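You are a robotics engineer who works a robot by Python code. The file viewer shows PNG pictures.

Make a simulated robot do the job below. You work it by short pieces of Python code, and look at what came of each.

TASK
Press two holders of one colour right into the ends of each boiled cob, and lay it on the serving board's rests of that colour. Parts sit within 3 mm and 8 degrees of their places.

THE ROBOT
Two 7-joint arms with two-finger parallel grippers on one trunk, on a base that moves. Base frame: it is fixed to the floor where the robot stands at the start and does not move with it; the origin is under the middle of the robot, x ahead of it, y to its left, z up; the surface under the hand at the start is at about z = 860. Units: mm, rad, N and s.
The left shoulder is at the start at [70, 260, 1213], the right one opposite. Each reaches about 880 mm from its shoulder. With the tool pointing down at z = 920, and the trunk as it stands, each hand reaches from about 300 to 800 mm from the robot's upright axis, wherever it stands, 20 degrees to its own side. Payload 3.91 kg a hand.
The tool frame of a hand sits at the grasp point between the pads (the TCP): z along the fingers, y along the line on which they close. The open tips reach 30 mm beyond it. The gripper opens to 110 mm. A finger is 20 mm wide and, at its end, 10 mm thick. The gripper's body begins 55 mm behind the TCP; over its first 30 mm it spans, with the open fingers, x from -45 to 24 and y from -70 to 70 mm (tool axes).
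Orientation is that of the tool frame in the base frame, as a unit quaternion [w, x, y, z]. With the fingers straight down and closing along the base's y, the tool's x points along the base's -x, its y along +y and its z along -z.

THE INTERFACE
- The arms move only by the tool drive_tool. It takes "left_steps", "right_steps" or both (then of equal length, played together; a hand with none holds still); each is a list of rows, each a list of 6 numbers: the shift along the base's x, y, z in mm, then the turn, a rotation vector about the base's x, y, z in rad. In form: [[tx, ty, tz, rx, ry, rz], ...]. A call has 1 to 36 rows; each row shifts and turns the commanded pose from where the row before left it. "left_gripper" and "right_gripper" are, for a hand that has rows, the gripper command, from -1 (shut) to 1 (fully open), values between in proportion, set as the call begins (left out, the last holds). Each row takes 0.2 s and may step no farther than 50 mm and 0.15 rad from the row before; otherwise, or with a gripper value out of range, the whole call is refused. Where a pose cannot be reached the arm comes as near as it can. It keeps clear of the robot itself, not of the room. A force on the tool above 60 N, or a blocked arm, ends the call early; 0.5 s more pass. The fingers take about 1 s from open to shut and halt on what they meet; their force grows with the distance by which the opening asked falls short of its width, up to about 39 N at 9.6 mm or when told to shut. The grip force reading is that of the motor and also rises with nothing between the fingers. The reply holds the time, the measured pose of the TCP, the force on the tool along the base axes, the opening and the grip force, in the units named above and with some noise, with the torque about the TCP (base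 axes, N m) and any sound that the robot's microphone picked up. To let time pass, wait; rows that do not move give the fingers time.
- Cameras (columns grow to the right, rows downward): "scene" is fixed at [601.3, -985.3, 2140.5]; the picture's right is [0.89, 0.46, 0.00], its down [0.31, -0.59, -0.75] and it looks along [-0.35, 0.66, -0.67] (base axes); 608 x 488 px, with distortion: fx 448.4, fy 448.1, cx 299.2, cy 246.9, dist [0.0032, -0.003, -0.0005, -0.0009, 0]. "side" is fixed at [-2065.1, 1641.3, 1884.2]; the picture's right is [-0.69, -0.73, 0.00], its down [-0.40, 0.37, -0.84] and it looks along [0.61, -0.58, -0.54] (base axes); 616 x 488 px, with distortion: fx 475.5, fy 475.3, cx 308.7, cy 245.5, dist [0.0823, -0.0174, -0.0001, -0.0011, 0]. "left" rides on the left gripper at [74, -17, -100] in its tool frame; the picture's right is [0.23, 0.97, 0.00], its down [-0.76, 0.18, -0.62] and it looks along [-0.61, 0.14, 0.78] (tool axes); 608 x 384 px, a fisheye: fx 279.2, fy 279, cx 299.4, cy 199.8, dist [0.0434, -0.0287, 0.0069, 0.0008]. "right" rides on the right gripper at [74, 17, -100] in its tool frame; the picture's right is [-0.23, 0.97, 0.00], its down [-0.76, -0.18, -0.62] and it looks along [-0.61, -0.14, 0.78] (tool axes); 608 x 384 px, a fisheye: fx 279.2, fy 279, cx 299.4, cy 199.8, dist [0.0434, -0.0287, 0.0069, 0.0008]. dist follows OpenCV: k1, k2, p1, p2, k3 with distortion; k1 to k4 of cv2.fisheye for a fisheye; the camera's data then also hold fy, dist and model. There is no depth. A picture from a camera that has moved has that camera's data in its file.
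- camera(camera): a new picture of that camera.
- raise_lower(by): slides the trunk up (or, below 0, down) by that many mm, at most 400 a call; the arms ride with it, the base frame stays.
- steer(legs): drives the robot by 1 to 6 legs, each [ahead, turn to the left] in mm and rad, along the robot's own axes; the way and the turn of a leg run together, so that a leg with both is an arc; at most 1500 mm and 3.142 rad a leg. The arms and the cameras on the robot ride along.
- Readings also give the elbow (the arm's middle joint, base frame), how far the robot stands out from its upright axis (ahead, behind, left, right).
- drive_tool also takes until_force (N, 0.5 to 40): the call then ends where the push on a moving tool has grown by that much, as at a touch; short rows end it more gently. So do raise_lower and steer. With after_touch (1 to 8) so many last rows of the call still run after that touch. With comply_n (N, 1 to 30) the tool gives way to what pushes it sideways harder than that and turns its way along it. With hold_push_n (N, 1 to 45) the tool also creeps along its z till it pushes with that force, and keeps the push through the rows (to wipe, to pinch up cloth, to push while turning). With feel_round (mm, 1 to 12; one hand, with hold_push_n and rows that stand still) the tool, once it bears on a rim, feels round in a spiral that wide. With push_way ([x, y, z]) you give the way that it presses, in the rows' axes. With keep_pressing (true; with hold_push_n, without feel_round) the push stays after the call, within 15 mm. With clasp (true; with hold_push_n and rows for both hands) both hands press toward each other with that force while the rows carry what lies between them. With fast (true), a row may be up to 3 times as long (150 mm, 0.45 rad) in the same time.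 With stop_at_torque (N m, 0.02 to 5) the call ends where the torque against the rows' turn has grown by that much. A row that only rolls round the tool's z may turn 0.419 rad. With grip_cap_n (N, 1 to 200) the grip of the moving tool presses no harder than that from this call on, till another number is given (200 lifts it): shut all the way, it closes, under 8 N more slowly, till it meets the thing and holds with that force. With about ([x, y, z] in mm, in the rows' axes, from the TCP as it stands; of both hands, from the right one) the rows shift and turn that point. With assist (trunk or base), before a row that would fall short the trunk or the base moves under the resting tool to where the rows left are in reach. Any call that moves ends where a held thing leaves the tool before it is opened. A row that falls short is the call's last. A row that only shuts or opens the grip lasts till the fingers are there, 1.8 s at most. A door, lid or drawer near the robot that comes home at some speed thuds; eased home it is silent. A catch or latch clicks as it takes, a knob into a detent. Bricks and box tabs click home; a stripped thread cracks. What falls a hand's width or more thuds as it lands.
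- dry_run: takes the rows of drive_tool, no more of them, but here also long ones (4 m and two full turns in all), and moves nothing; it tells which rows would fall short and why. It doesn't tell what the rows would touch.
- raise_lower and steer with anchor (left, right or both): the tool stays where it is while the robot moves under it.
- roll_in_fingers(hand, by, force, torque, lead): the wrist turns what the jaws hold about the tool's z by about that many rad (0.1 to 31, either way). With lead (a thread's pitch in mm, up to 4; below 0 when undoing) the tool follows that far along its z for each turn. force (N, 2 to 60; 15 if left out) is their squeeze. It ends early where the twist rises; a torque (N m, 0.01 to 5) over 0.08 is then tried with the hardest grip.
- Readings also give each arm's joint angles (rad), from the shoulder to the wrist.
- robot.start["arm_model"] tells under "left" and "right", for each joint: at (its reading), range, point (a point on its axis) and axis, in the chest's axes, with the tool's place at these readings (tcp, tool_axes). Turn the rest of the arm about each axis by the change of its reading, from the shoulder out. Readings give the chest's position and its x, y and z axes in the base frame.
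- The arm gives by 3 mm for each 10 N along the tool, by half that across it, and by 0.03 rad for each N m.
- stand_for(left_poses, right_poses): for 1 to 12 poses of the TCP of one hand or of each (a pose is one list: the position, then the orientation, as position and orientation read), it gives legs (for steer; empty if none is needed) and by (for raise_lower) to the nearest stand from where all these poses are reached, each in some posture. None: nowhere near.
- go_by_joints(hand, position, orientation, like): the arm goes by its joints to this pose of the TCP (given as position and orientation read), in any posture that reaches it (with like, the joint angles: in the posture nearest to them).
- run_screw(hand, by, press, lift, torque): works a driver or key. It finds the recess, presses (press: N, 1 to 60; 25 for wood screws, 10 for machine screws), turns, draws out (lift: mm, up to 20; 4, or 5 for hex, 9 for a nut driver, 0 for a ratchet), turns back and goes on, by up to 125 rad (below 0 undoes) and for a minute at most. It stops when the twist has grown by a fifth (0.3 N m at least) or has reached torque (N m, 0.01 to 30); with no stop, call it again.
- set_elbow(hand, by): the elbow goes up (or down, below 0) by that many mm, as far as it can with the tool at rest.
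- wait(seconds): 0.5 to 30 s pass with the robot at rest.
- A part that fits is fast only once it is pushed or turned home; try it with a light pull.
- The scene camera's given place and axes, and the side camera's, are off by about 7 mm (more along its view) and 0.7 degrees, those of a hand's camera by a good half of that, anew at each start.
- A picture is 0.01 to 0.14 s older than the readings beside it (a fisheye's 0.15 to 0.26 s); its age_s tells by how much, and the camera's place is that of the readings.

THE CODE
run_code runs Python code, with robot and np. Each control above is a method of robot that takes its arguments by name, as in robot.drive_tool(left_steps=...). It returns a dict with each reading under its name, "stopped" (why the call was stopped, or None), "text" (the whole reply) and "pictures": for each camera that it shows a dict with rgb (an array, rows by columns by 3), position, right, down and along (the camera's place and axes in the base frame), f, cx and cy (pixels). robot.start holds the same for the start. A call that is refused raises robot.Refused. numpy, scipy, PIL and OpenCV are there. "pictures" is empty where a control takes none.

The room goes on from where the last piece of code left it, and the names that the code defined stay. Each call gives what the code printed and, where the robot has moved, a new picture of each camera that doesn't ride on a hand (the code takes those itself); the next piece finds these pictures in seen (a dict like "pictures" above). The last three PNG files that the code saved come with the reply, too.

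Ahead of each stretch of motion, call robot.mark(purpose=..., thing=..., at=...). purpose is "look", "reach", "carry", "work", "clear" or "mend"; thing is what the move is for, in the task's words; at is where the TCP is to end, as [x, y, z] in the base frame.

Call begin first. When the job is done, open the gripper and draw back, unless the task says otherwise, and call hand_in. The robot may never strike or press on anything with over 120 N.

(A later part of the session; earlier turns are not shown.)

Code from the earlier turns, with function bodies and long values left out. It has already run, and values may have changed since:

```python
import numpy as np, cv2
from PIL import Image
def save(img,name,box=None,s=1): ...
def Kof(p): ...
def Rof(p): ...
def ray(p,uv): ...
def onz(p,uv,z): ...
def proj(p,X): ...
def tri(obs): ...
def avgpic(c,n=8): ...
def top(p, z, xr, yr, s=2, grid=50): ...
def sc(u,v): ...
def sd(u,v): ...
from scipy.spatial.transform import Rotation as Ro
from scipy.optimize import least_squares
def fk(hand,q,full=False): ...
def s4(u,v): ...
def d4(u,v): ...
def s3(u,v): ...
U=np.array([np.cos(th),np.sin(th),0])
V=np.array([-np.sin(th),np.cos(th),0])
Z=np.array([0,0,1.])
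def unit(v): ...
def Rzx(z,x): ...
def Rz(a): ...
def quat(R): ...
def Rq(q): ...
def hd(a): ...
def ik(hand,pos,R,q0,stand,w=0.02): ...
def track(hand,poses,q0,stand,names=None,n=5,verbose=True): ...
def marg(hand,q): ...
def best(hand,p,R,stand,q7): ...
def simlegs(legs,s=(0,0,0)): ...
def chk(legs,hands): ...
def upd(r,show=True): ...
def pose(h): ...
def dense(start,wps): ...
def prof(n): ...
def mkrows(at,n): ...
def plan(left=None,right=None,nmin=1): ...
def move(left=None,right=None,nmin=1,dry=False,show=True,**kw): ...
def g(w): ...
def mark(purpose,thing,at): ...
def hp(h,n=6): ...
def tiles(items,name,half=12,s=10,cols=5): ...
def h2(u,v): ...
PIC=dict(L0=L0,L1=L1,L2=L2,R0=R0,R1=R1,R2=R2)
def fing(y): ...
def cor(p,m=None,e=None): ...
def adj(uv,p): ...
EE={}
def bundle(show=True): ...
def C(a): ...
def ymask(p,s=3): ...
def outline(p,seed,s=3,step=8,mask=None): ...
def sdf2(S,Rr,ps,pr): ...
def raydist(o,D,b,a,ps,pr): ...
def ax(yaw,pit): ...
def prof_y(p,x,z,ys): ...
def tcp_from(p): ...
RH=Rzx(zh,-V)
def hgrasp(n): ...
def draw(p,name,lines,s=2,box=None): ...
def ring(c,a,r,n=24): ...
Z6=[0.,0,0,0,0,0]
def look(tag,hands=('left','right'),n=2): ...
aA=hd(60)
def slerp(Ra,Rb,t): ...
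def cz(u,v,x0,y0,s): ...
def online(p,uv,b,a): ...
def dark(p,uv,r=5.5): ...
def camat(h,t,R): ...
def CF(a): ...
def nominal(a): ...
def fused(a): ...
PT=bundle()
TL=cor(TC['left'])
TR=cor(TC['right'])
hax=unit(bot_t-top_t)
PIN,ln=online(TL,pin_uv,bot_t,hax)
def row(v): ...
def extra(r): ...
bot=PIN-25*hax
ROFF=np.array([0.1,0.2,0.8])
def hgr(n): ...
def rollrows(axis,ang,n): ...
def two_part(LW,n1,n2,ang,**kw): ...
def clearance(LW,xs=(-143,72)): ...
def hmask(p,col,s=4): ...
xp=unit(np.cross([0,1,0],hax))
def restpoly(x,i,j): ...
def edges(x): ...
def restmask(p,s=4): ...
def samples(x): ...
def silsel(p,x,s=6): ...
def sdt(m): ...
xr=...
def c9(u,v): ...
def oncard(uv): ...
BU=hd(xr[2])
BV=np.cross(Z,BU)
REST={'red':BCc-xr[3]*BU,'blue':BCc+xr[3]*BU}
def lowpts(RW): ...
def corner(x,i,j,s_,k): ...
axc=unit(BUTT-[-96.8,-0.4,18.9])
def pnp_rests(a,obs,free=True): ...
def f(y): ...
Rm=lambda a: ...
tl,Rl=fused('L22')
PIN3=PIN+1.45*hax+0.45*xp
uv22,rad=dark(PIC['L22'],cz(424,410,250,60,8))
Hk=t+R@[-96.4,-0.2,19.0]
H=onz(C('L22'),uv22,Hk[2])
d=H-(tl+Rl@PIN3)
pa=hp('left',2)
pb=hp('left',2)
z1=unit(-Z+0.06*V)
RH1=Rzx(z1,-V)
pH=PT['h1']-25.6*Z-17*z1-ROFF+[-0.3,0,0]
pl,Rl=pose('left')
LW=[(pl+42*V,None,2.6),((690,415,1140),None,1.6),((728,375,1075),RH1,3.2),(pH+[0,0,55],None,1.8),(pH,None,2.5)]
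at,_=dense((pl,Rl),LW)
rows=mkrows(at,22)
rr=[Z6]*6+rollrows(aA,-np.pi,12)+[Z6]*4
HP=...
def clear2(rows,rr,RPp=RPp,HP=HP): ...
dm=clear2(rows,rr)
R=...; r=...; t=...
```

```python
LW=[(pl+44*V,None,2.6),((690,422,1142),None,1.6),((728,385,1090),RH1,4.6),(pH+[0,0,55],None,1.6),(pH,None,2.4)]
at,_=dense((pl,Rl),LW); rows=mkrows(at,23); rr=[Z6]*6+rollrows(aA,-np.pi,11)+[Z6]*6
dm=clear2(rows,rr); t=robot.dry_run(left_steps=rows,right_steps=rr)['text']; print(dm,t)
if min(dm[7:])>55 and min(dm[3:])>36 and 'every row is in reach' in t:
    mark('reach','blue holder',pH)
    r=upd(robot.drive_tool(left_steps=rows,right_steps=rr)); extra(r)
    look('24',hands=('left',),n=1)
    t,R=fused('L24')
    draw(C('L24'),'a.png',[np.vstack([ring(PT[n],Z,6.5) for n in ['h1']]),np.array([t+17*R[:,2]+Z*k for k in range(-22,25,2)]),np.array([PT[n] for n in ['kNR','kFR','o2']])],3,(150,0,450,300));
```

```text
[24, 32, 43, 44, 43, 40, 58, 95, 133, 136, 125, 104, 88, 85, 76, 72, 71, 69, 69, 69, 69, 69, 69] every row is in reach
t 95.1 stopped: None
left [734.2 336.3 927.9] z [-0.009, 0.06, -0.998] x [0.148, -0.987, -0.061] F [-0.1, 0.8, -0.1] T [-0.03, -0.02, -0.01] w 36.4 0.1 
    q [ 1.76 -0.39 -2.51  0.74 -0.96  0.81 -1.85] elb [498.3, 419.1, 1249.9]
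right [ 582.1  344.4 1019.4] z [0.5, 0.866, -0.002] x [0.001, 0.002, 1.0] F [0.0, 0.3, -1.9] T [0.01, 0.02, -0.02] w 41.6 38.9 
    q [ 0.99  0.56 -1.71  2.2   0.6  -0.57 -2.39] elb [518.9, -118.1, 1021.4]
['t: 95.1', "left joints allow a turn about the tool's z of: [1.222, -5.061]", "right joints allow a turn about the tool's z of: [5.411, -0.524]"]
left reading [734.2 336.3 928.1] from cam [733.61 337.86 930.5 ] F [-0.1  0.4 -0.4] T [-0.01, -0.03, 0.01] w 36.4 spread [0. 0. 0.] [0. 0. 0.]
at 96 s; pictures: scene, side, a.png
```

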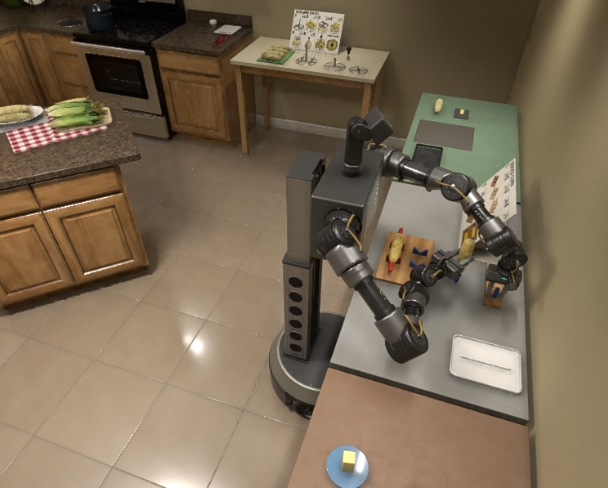

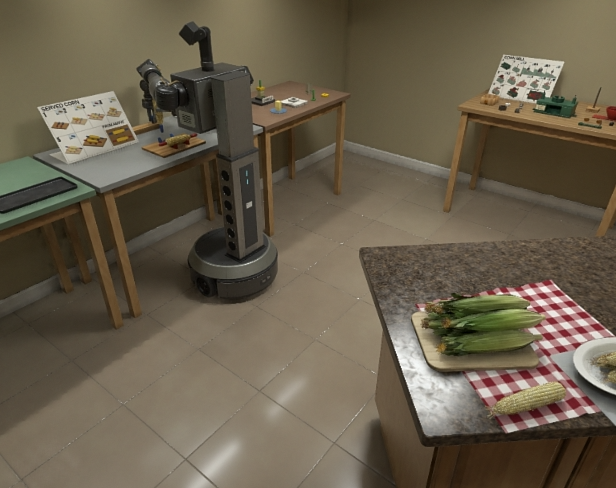

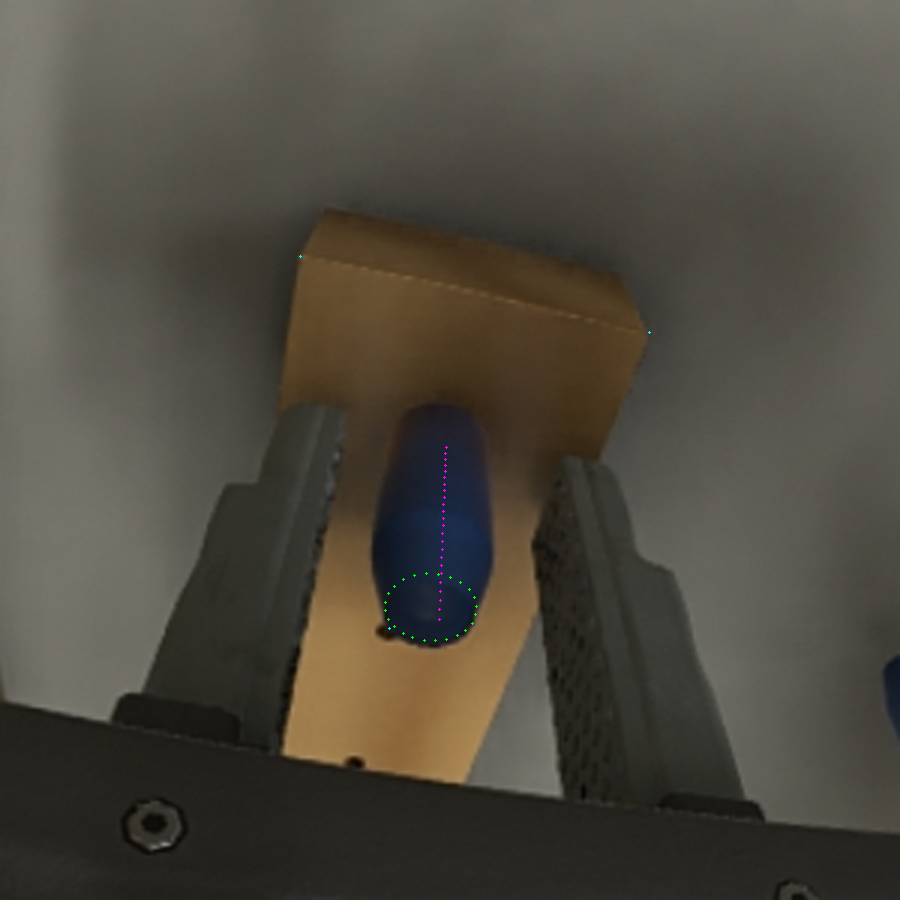

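```python
r=upd(robot.drive_tool(left_steps=[row(1.5*U),Z6,Z6,Z6,Z6],left_gripper=-1))
PIC['L25']=hp('left',4); nominal('L25')
O5=[('L25',n,proj(C('L25'),PT[n])) for n in ['kNR','kFR','kNRb','kFRb','h1']]
tiles([(PIC[a],uv,n) for a,n,uv in O5[:4]],'a.png',half=10,s=10,cols=4)
tiles([(PIC['L25'],O5[4][2],'top',proj(C('L25'),ring(PT['h1'],Z,6.5)))],'b.png',half=20,s=10,cols=1)
t,R=fused('L25'); hax4=R.T@-Z; PIN4=R.T@(PT['h1']-t)+71.0*hax4; PIN4[1]=0.1; print(PIN4,hax4)
BUTT2=np.array([71.8,0.2,20.3])
pl,Rl=pose('left'); pr,Rr=pose('right'); pT=pr+Rr@BUTT2+[-1,0,9]-Rl@PIN4
LW=[(pl+[0,0,36],None,3.5),((716,368,1085),None),(pT+[62,22,10],None),(pT,None,1.5)]
a=plan(LW)['left_steps']; print(clear2(a,[Z6]*len(a),HP=np.vstack([HP,PIN4]))); move(left=LW,dry=True)
```

```text
t 96.6 stopped: None
left [734.7 336.4 929. ] z [-0.009, 0.06, -0.998] x [0.148, -0.987, -0.061] F [0.2, 0.1, 0.6] T [-0.02, 0.0, -0.01] w 17.5 39.1 
    q [ 1.75 -0.39 -2.52  0.73 -0.96  0.81 -1.85] elb [499.3, 418.5, 1247.2]
right [ 582.   344.3 1019.4] z [0.497, 0.868, -0.004] x [0.003, 0.003, 1.0] F [0.7, -0.1, -1.5] T [-0.04, 0.03, -0.02] w 41.6 39.1 
    q [ 0.99  0.56 -1.71  2.2   0.6  -0.57 -2.39] elb [518.9, -118.1, 1021.4]
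[ 4.08  0.1  65.3 ] [0.06 0.   1.  ]
[68, 68, 68, 68, 66, 64, 66, 83, 78, 73, 55, 32, 14, 9]
rows 14 every row is in reach
at 97 s; pictures: scene, side, a.png, b.png
```

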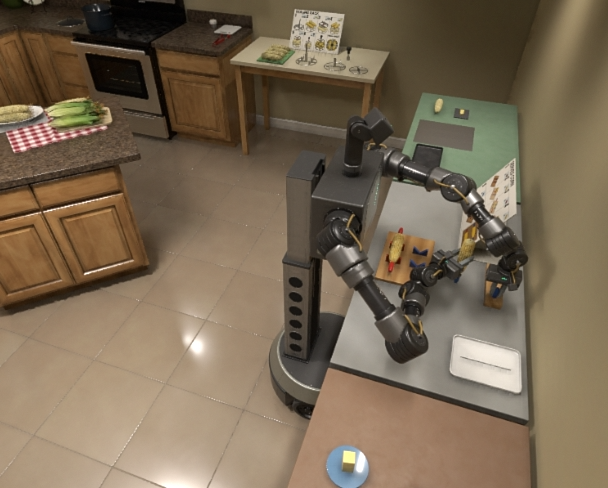

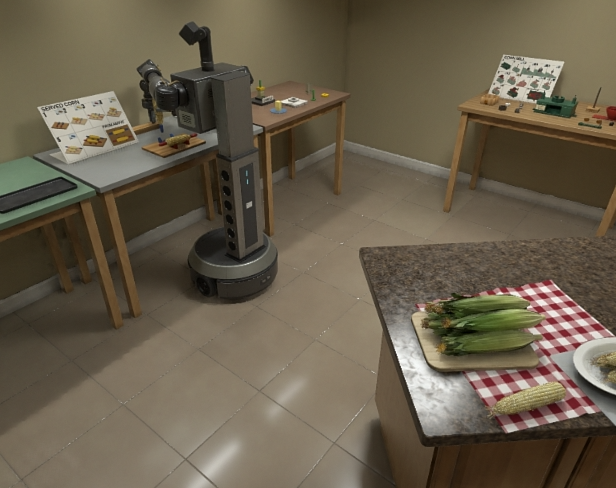

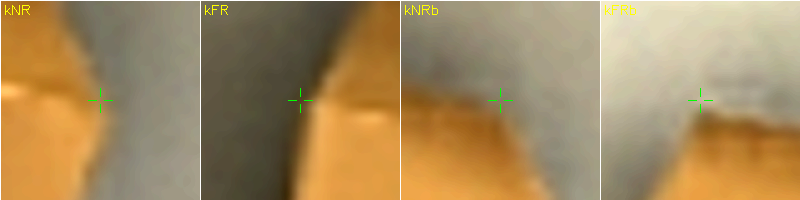

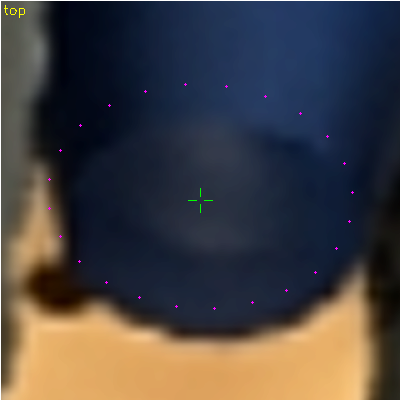

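```python
obs=[(n,adj(uv,p)) for (a,n,uv),p in zip(O5,[(108,110),(312,100),(500,106),(697,111),(116,130)])]
def f(e): p=cor(PIC['L25'],None,e); return np.concatenate([(proj(p,PT[n])-uv)/0.5 for n,uv in obs]+[e/[1.2,1.2,1.2,.002,.002,.002]])
s=least_squares(f,np.zeros(6),x_scale='jac'); EE['L25']=s.x; print(s.x[:3],s.fun[:10]*0.5)
t,R=fused('L25'); hax4=R.T@-Z; PIN4=R.T@(PT['h1']-t)+71.0*hax4; print(PIN4); PIN4[1]=0.1
pT=pr+Rr@BUTT2+[-1,0,8]-Rl@PIN4
LW=[(pl+[0,0,36],None,3.5),((716,368,1085),None),(pT+[62,22,10],None),(pT,None,1.5)]
mark('carry','blue holder',pT)
move(left=LW)
look('26',n=1)
tl,Rl=fused('L26'); t,R=fused('R26')
draw(C('L26'),'a.png',[np.array([tl+Rl@PIN4-Z*k for k in (0,4,8,12)])],8,(250,70,350,170));
draw(dict(TR,rgb=PIC['R26']['rgb']),'b.png',[np.array([BUTT2+[k,0,0] for k in (0,2,4)])],10,(220,0,310,40));
```

```text
[ 0.63  0.12 -1.2 ] [ 0.31  0.11 -0.83  1.    0.83  0.22  0.57 -0.38 -0.55 -0.88]
[ 3.98 -0.39 64.1 ]
t 99.7 stopped: None
left [ 591.3  362.7 1164.2] z [-0.009, 0.06, -0.998] x [0.148, -0.987, -0.061] F [-0.2, 0.1, -0.4] T [-0.02, 0.0, 0.01] w 17.5 38.8 
    q [ 2.32 -0.02 -1.98  1.57 -1.23  0.74 -1.62] elb [425.8, 531.7, 1460.2]
right [ 581.7  344.  1019.6] z [0.498, 0.867, -0.003] x [0.002, 0.003, 1.0] F [0.5, 0.4, -2.0] T [-0.03, 0.02, 0.01] w 41.6 38.9 
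    q [ 0.99  0.56 -1.72  2.2   0.6  -0.57 -2.39] elb [518.9, -118.1, 1021.4]
left reading [ 590.6  362.3 1163.5] from cam [ 591.78  362.53 1165.85] F [-0.9  0.  -0.2] T [0.01, 0.01, -0.01] w 17.5 spread [0. 0. 0.] [0. 0. 0.]
right reading [ 581.6  344.  1019.6] from cam [ 581.08  344.27 1019.46] F [ 0.   0.7 -2.2] T [0.0, 0.06, 0.01] w 41.6 spread [0. 0. 0.] [0. 0. 0.]
at 100 s; pictures: scene, side, a.png, b.png
```

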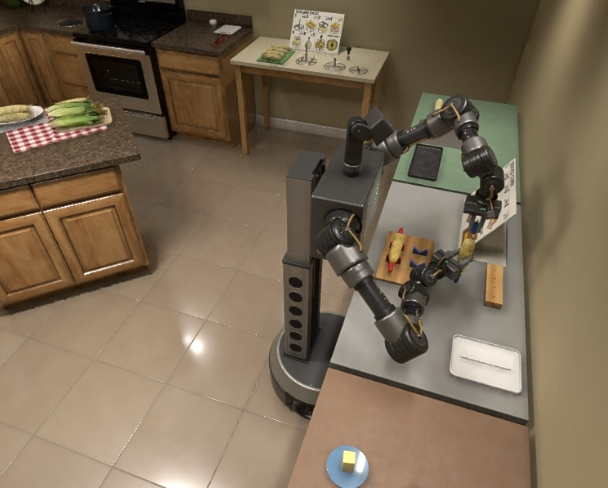

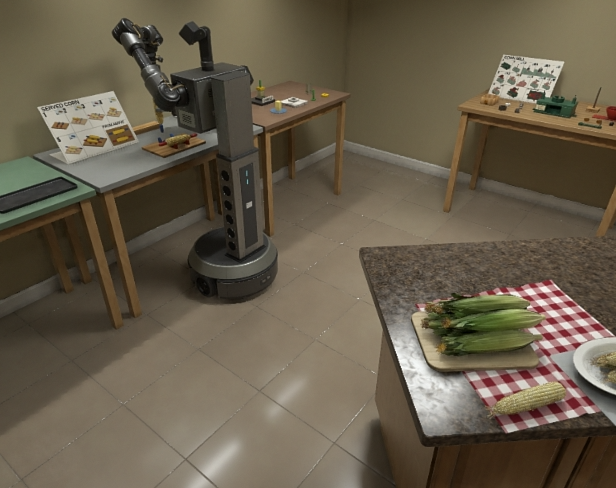

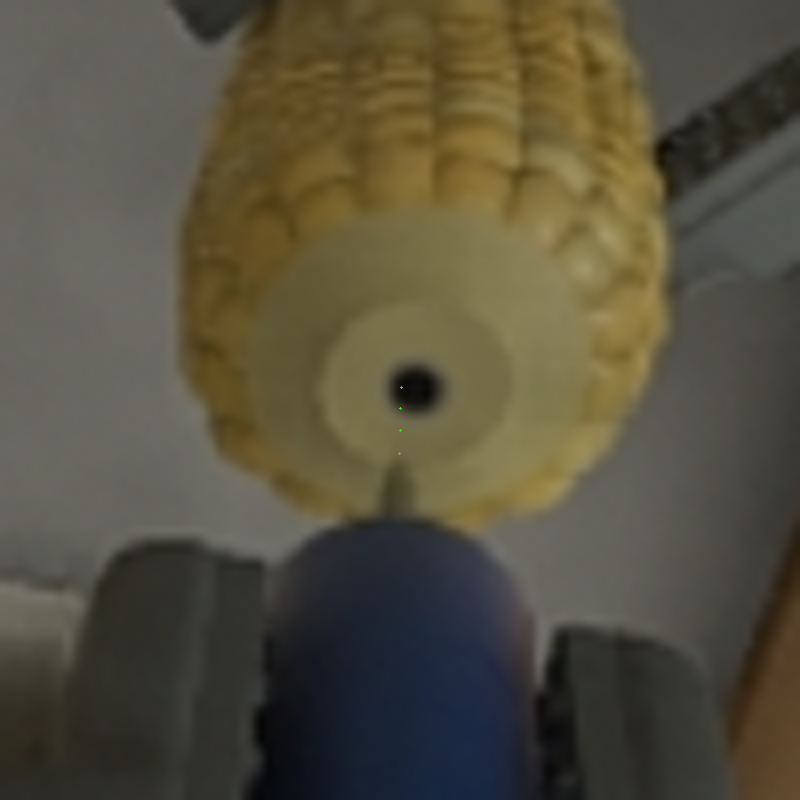

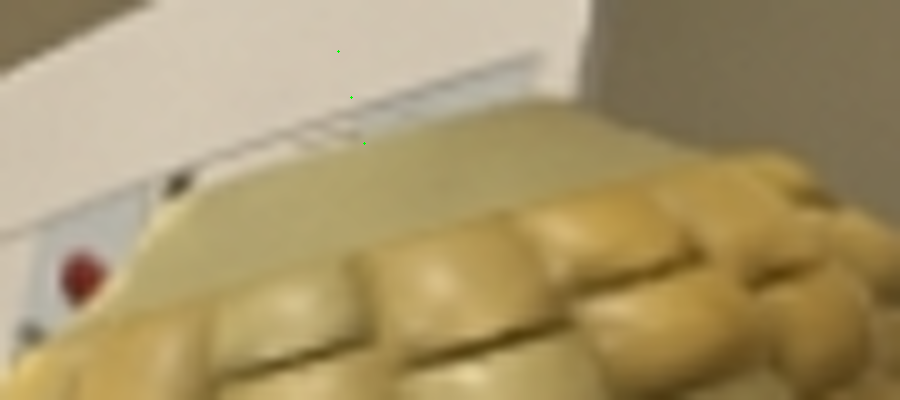

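```python
uv26,rad=dark(PIC['L26'],cz(416,388,250,70,8))
Hk=t+R@BUTT2; H=onz(C('L26'),uv26,Hk[2]-1.2); d=H-(tl+Rl@PIN4); print(Hk,H,d)
assert np.linalg.norm(d[:2])<4
mark('work','blue holder',pose('left')[0]+d-[0,0,25])
r=upd(robot.drive_tool(left_steps=[row([d[0]/2,d[1]/2,(d[2]+2.5)/2])]*2+[row([0,0,-2]),row([0,0,-1.5]),row([0,0,-1.0])],until_force=3))
look('27',n=1)
save(np.hstack([PIC[a]['rgb'][85:155,265:335] for a in ['L15','L27']]),'a.png',None,8)
draw(dict(TR,rgb=PIC['R27']['rgb']),'b.png',[np.array([BUTT2+[k,0,0] for k in (0,2,4)])],10,(220,0,310,40));
```

```text
[ 591.97  361.89 1091.69] [ 590.41  361.43 1090.49] [ -0.87  -0.93 -10.41]
t 101.4 stopped: None
left [ 590.4  360.4 1150.5] z [-0.009, 0.06, -0.998] x [0.149, -0.987, -0.061] F [-0.2, -0.1, -0.2] T [0.03, -0.03, 0.0] w 17.5 39.5 
    q [ 2.29 -0.01 -1.98  1.58 -1.22  0.72 -1.6 ] elb [429.7, 536.5, 1450.2]
right [ 581.7  343.9 1019.6] z [0.498, 0.867, -0.003] x [0.002, 0.003, 1.0] F [-0.4, -0.5, -1.7] T [-0.02, 0.03, 0.01] w 41.6 38.9 
    q [ 0.99  0.56 -1.72  2.2   0.6  -0.57 -2.39] elb [518.9, -118.1, 1021.4]
left reading [ 589.9  360.7 1150.1] from cam [ 590.23  362.67 1153.13] F [ 0.1 -0.1 -0.2] T [0.01, 0.02, -0.01] w 17.5 spread [0. 0. 0.] [0. 0. 0.]
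right reading [ 582.1  343.9 1019.1] from cam [ 580.91  344.35 1019.55] F [ 0.3  0.4 -3.7] T [-0.03, 0.07, -0.01] w 41.6 spread [0. 0. 0.] [0. 0. 0.]
at 102 s; pictures: scene, side, a.png, b.png
```

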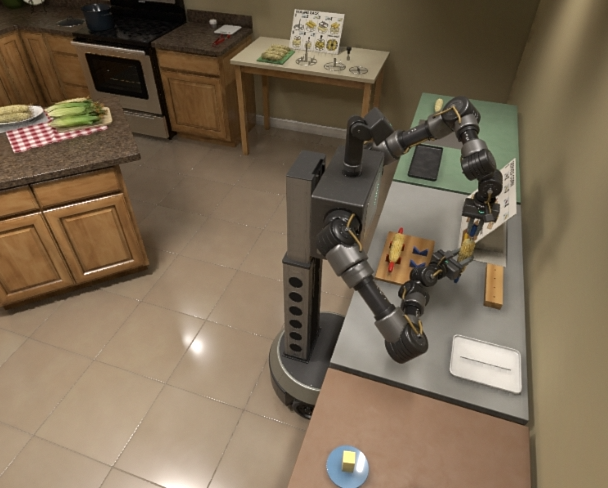

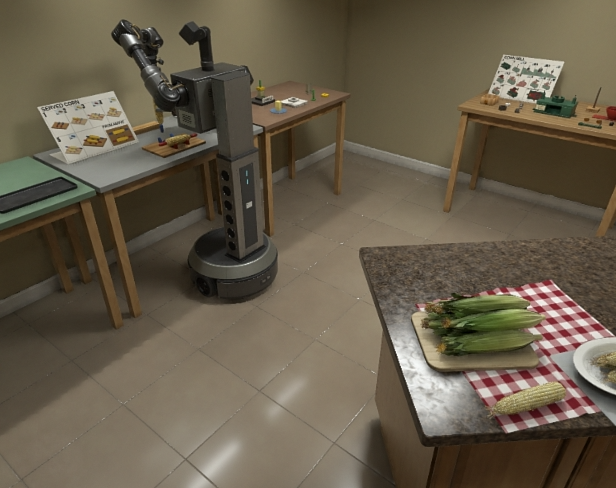

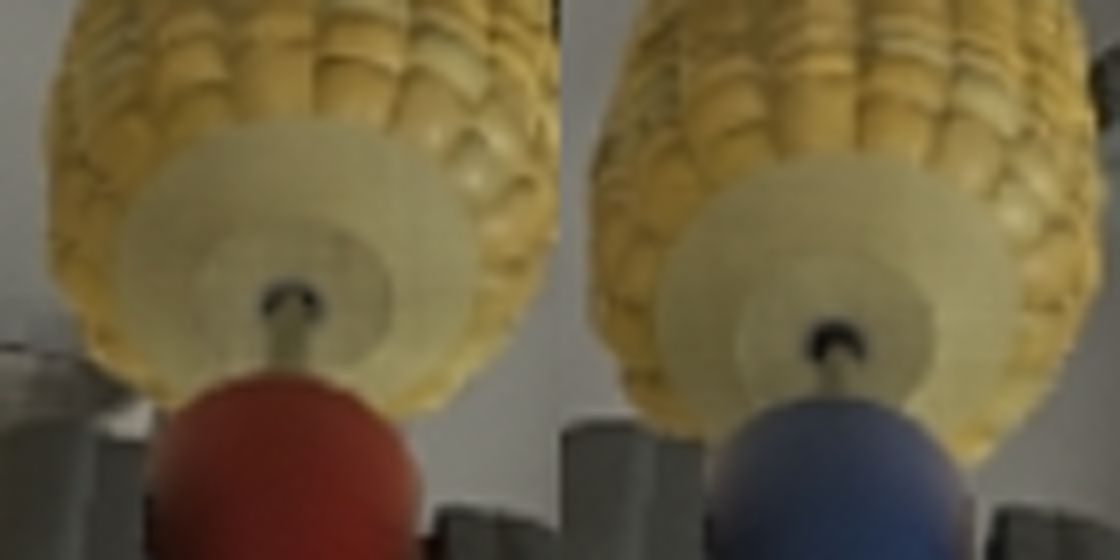

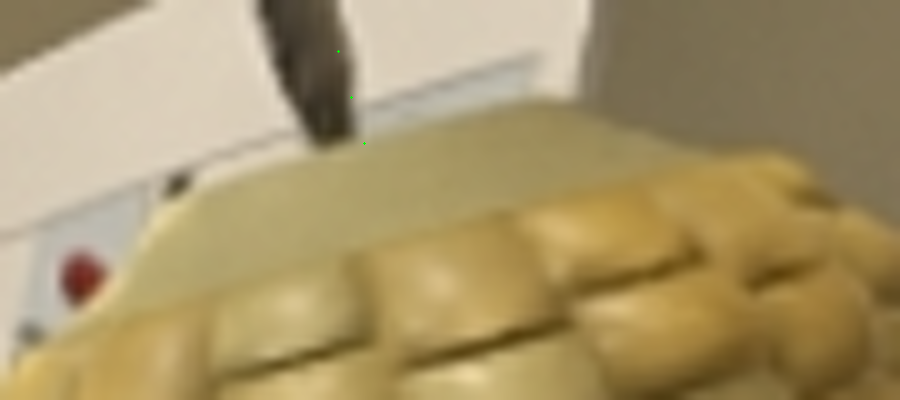

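```python
r=upd(robot.drive_tool(left_steps=[row([0.45,-1.0,-0.7]),row([0,0,-2])]+[row([0,0,-3])]*7+[row([0,0,-2])]*4+[row([0,0,-1.0])],until_force=22)); extra(r)
pa=hp('right',2)
if 'snap' in r['text'] and not r['stopped']:
    up=0.63*(r['left_ft_force'][2]+4.5)
    mark('work','blue holder',pose('left')[0]+[0,0,5])
    r=upd(robot.drive_tool(left_steps=[row([0,0,up*k]) for k in (0.35,0.3,0.2,0.15)]+[Z6]*3)); extra(r)
pb=hp('right',2)
Image.fromarray(np.vstack([draw(dict(TR,rgb=q['rgb']),None,[np.array([BUTT2+[k,0,0] for k in (0,2,4)])],10,(220,0,310,40)) for q in [pa,pb]])).save('a.png')
```

```text
t 105.3 stopped: None
left [ 591.1  361.1 1124.8] z [-0.012, 0.06, -0.998] x [0.149, -0.987, -0.061] F [-2.2, 2.5, 17.3] T [0.03, 0.22, -0.01] w 17.5 39.0 
    q [ 2.24 -0.01 -1.98  1.61 -1.2   0.66 -1.56] elb [441.9, 538.7, 1437.6]
right [ 581.3  343.1 1014.8] z [0.5, 0.866, -0.011] x [0.009, 0.007, 1.0] F [1.5, -1.7, -19.7] T [-0.08, 0.26, -0.03] w 41.6 39.2 
    q [ 0.98  0.56 -1.72  2.19  0.59 -0.57 -2.39] elb [520.4, -120.4, 1023.7]
['t: 105.3', "left joints allow a turn about the tool's z of: [1.571, -4.538]", 'heard: snap']
t 106.7 stopped: None
left [ 591.2  360.9 1132.3] z [-0.012, 0.06, -0.998] x [0.148, -0.987, -0.061] F [-1.2, 0.2, -4.5] T [-0.03, 0.08, -0.01] w 17.5 39.2 
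    q [ 2.25 -0.01 -1.98  1.61 -1.21  0.67 -1.57] elb [438.6, 537.2, 1443.8]
right [ 581.6  345.  1020.9] z [0.497, 0.868, 0.001] x [0.003, -0.003, 1.0] F [1.7, 0.1, 2.3] T [0.05, 0.06, -0.01] w 41.6 38.7 
    q [ 0.99  0.56 -1.71  2.2   0.6  -0.57 -2.39] elb [521.2, -120.3, 1022.2]
['t: 106.7', "left joints allow a turn about the tool's z of: [1.571, -4.538]"]
at 107 s; pictures: scene, side, a.png
```

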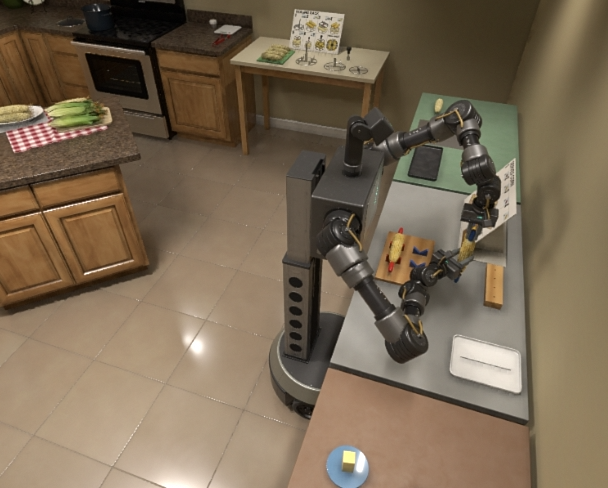

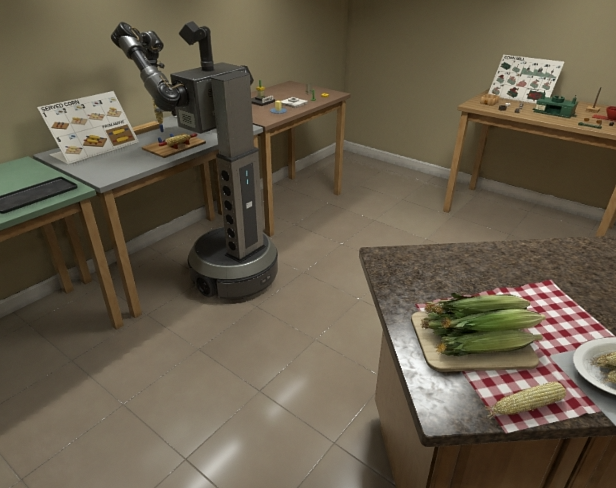

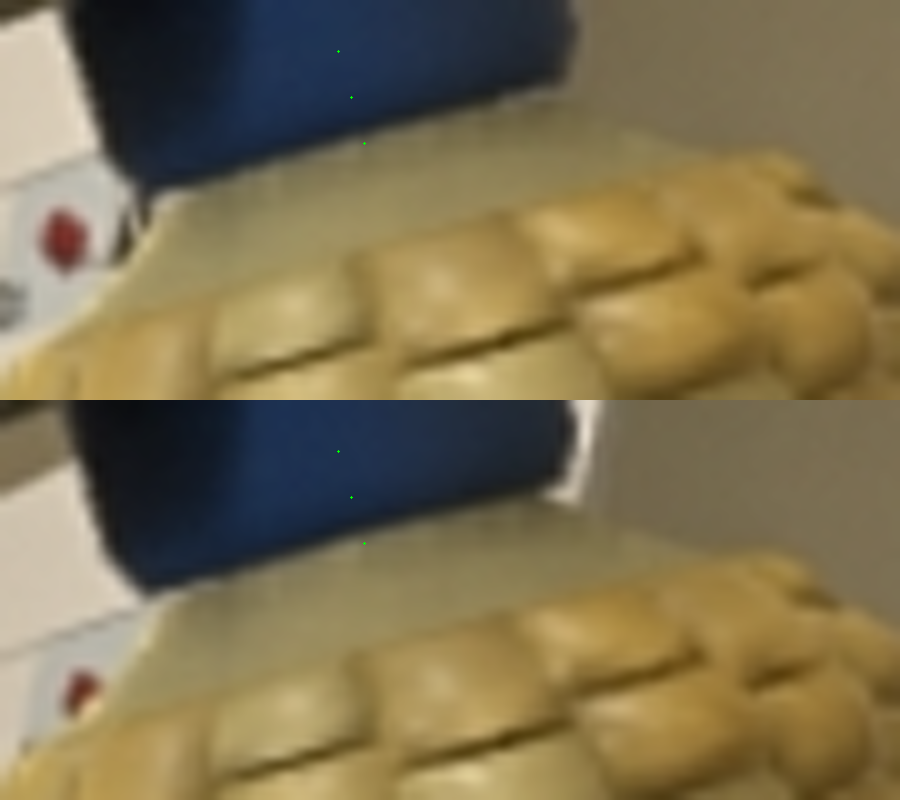

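```python
hover=np.array([700,433,1140.])
mark('clear','blue holder',hover)
upd(robot.drive_tool(left_steps=[Z6],left_gripper=g(38)),False)
pl,Rl=pose('left')
LW=[(pl+44*V+[0,0,4],None,2),(hover,RH,1.2)]
cl=clearance(LW,(-143,119)); print(cl); assert min(cl[2:])>38
move(left=LW,nmin=7,show=False)
pr,Rr=pose('right')
CEN2=np.array([-12.3,0.1,19.7])
RP=Ro.from_rotvec(BU*0.035).as_matrix()@Rzx(-Z-0.12*BU,BV); pP=REST['blue']-3.5*Z-RP@CEN2-ROFF+1.2*BU
RW=[((545,375,1057),slerp(Rr,RP,0.4)),(pP+[22,-5,72],slerp(Rr,RP,0.92)),(pP+[0,0,18],RP,1.8)]
lp=lowpts(RW); print(lp); assert all(q[2]>920 or q[0]>520 for q in lp)
mark('carry','cob with blue holders',pP)
move(right=RW)
look('28',n=1); nominal('R28'); nominal('L28')
draw(C('R28'),'a.png',[edges(xr)],2)
t,R=fused('R28'); e=t+R@CEN2-REST['blue']; print(e@BU,e@BV,e[2])
draw(C('L28'),'b.png',[edges(xr),np.vstack([ring(t+R@(CEN2+axc*k),R@axc,r_) for k,r_ in [(-130,6.5),(-84,8),(84,8),(130,6.5)]])],5,(425,25,605,220));
```

```text
[7, 25, 42, 56, 64, 70, 79]
[[587.0, 357.0, 880.0], [579.0, 348.0, 890.0], [569.0, 336.0, 902.0], [558.0, 325.0, 913.0], [547.0, 314.0, 924.0], [536.0, 304.0, 933.0], [523.0, 295.0, 940.0], [508.0, 289.0, 946.0], [494.0, 285.0, 951.0], [480.0, 282.0, 955.0], [469.0, 280.0, 958.0], [461.0, 279.0, 959.0], [453.0, 280.0, 944.0], [449.0, 280.0, 930.0], [447.0, 280.0, 923.0]]
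t 113.1 stopped: None
left [ 700.3  432.  1140.7] z [-0.019, 0.164, -0.986] x [0.144, -0.976, -0.165] F [0.5, 0.3, 0.1] T [0.01, 0.0, -0.04] w 38.5 0.0 
    q [ 2.2  -0.21 -2.42  1.01 -1.27  0.94 -2.11] elb [458.8, 474.4, 1406.8]
right [427.1 422.4 947.9] z [-0.121, 0.022, -0.992] x [-0.154, 0.987, 0.04] F [0.7, 0.3, -2.1] T [-0.02, 0.01, 0.03] w 41.6 38.7 
    q [ 1.97 -0.35 -2.    1.77 -0.85  0.34 -0.99] elb [510.2, 213.9, 1330.9]
left reading [ 700.2  432.2 1140.6] from cam [ 700.76  432.85 1141.5 ] F [-0.1 -1.1  0.5] T [0.0, 0.04, -0.01] w 38.5 spread [0. 0. 0.] [0. 0. 0.]
right reading [427.  422.6 948.2] from cam [428.35 421.68 948.87] F [ 0.2 -0.2 -2.3] T [0.0, 0.01, 0.01] w 41.6 spread [0. 0. 0.] [0. 0. 0.]
1.4855728961889696 0.7560544973506319 14.423544945534331
at 114 s; pictures: scene, side, a.png, b.png
```

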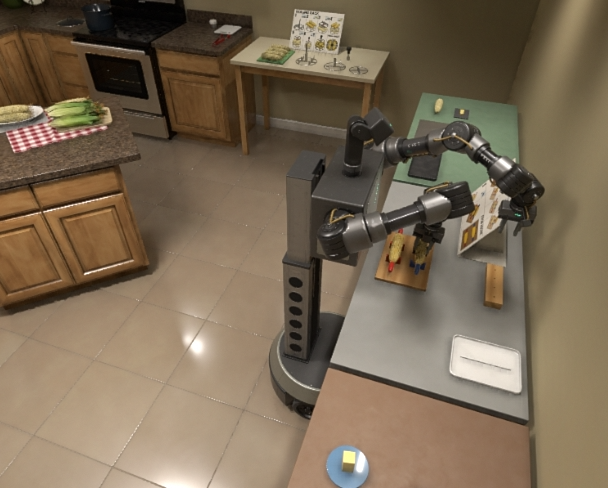

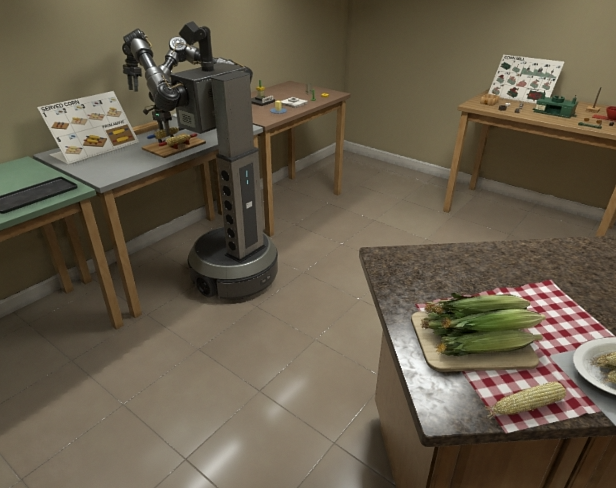

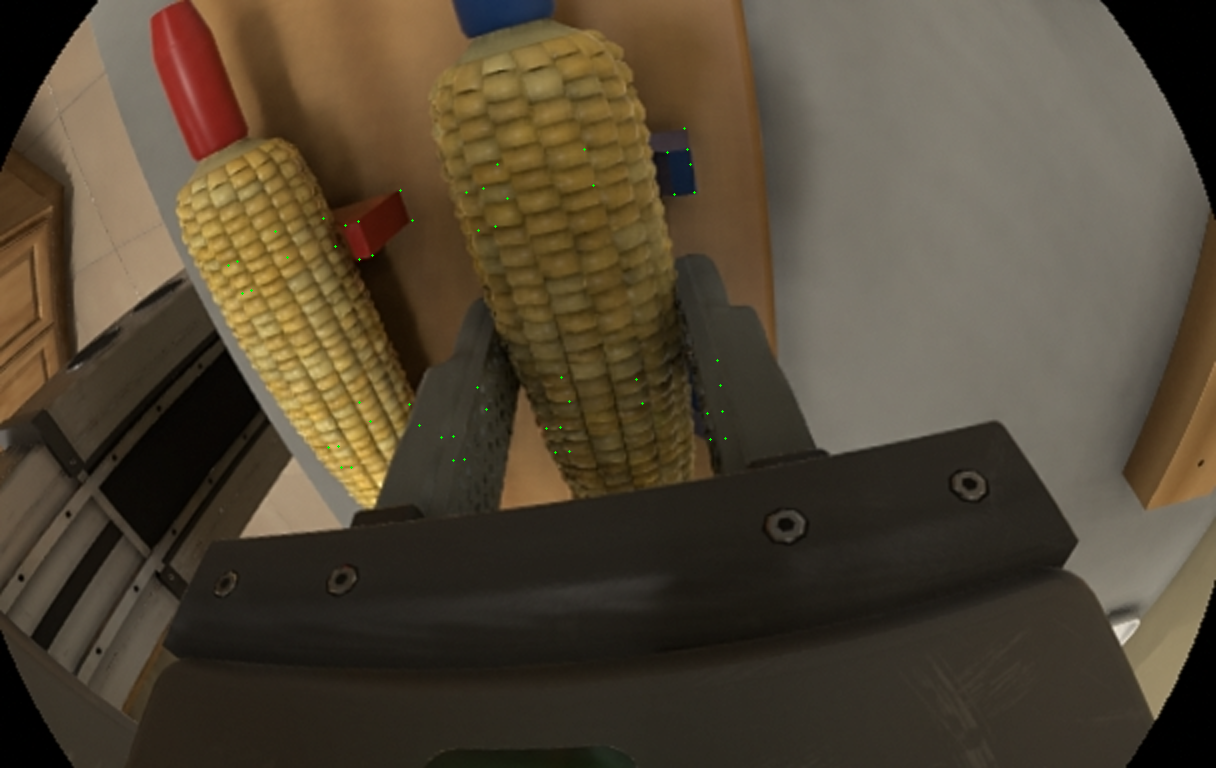

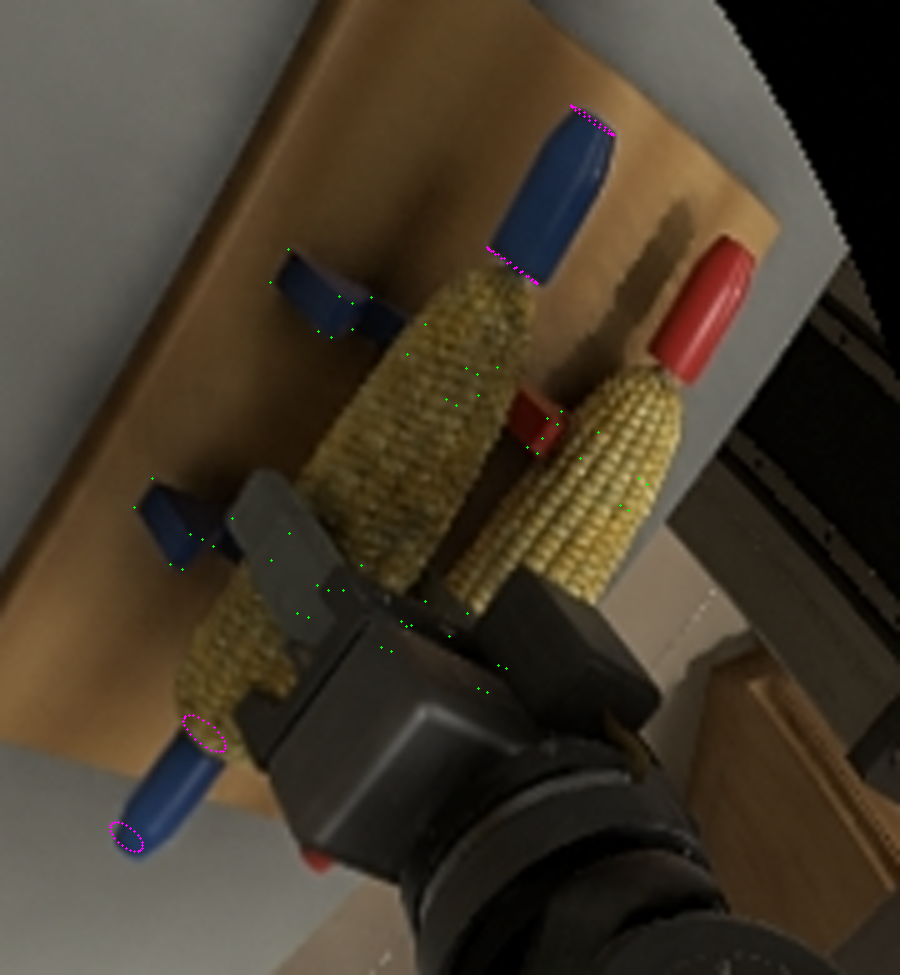

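```python
r=upd(robot.drive_tool(right_steps=[row(-1.3*BU-0.9*BV-4*Z),row([0,0,-5]),row([0,0,-4]),row([0,0,-2])]+[row([0,0,-1.2])]*7,until_force=2.5)); extra(r)
look('29',hands=('right',),n=1); t,R=fused('R29'); e=t+R@CEN2-REST['blue']; print(e@BU,e@BV,e[2])
draw(C('R29'),'a.png',[edges(xr)],2);
```

```text
t 116.0 stopped: stopped in row 9 (right hand): the force on the tool changed by as much as was asked; the commanded pose now lies on the row's line, as far along as the tool got
left [ 700.4  432.2 1140.5] z [-0.019, 0.164, -0.986] x [0.146, -0.976, -0.165] F [0.0, -0.5, 0.2] T [-0.01, 0.0, 0.0] w 38.5 0.1 
    q [ 2.2  -0.21 -2.42  1.02 -1.27  0.94 -2.11] elb [458.8, 474.4, 1406.8]
right [427.5 420.5 929.4] z [-0.121, 0.022, -0.992] x [-0.154, 0.987, 0.04] F [0.1, 0.3, -2.3] T [0.03, 0.03, 0.02] w 41.6 38.9 
    q [ 1.89 -0.35 -1.98  1.76 -0.91  0.28 -1.02] elb [519.7, 215.7, 1307.4]
['t: 116.0', "right joints allow a turn about the tool's z of: [4.189, -1.047]", "stopped in row 9 (right hand): the force on the tool changed by as much as was asked; the commanded pose now lies on the row's line, as far along as the tool got"]
right reading [427.7 420.6 929.4] from cam [428.14 421.14 930.28] F [-0.1  0.4 -2.6] T [0.0, 0.0, 0.02] w 41.6 spread [0. 0. 0.] [0. 0. 0.]
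1.5321935392621981 -0.5509009383196054 -4.265895489707418
at 117 s; pictures: scene, side, a.png
```

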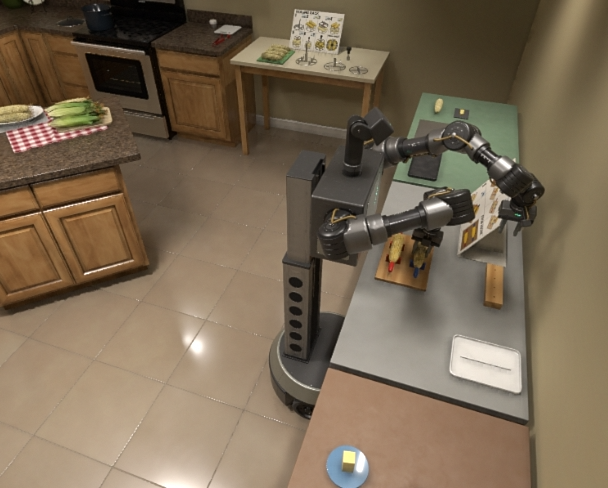

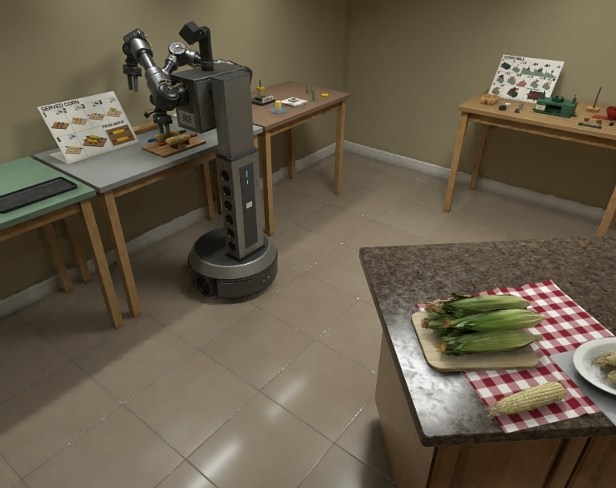

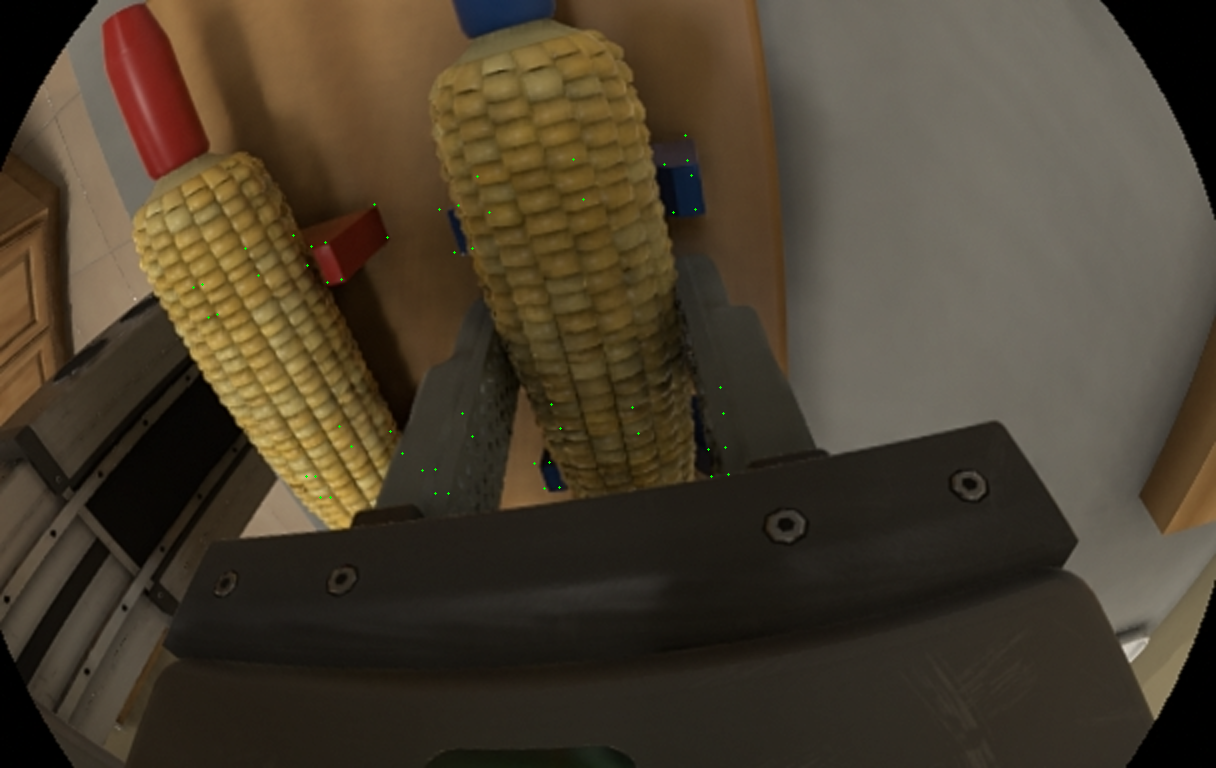

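```python
pr,Rr=pose('right'); end=np.array([490,250,1070.])
mark('clear','cob with blue holders',end)
r=upd(robot.drive_tool(right_steps=[row([0,0,-0.6]),Z6,Z6],right_gripper=g(62)),False); extra(r)
pr,Rr=pose('right')
r=move(right=[(pr-65*Rr[:,2],None,2),(end,None)],nmin=8); extra(r)
look('30',n=2); nominal('R30'); nominal('L30')
O6=[('L30',n,proj(C('L30'),PT[n])) for n in ['bFR','bFL','bNR','card','kNL']]
ENDS=[(c,s_,REST[c]-4*Z+s_*130*unit(BV+0.03*Z)) for c in ('red','blue') for s_ in (-1,1)]
tiles([(PIC[a],uv,n) for a,n,uv in O6]+[(PIC['L30'],proj(C('L30'),X),c+str(s_),proj(C('L30'),ring(X,BV,6.5))) for c,s_,X in ENDS],'a.png',half=10,s=10,cols=5)
draw(C('L30'),'b.png',[],5,(425,25,605,220))
save(avgpic('scene')['rgb'],'c.png',(365,215,445,300),10)
```

```text
['t: 117.5', "right joints allow a turn about the tool's z of: [4.189, -1.047]"]
t 120.2 stopped: None
left [ 700.   432.2 1140.8] z [-0.019, 0.164, -0.986] x [0.146, -0.976, -0.165] F [-0.1, 0.0, -0.2] T [-0.01, -0.02, -0.01] w 38.5 0.1 
    q [ 2.2  -0.21 -2.42  1.02 -1.27  0.94 -2.11] elb [458.8, 474.4, 1406.8]
right [ 488.4  251.9 1069.4] z [-0.12, 0.016, -0.993] x [-0.152, 0.988, 0.035] F [0.2, 0.1, -0.2] T [-0.03, 0.0, 0.0] w 61.8 0.0 
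    q [ 2.17  0.2  -1.89  2.15 -1.    0.49 -1.15] elb [535.4, 14.0, 1419.2]
['t: 120.2', "right joints allow a turn about the tool's z of: [4.189, -1.745]"]
left reading [ 700.1  431.9 1140.8] from cam [ 700.58  432.67 1141.66] F [-0.15  0.4   0.1 ] T [0.01, 0.01, 0.01] w 38.5 spread [0.  0.  0.1] [0. 0. 0.]
right reading [ 488.5   252.05 1069.25] from cam [ 488.02  251.68 1069.94] F [-0.2  0.5 -0.2] T [0.0, -0.01, 0.01] w 61.8 spread [0. 0. 0.] [0.  0.1 0.1]
at 121 s; pictures: scene, side, a.png, b.png, c.png
```

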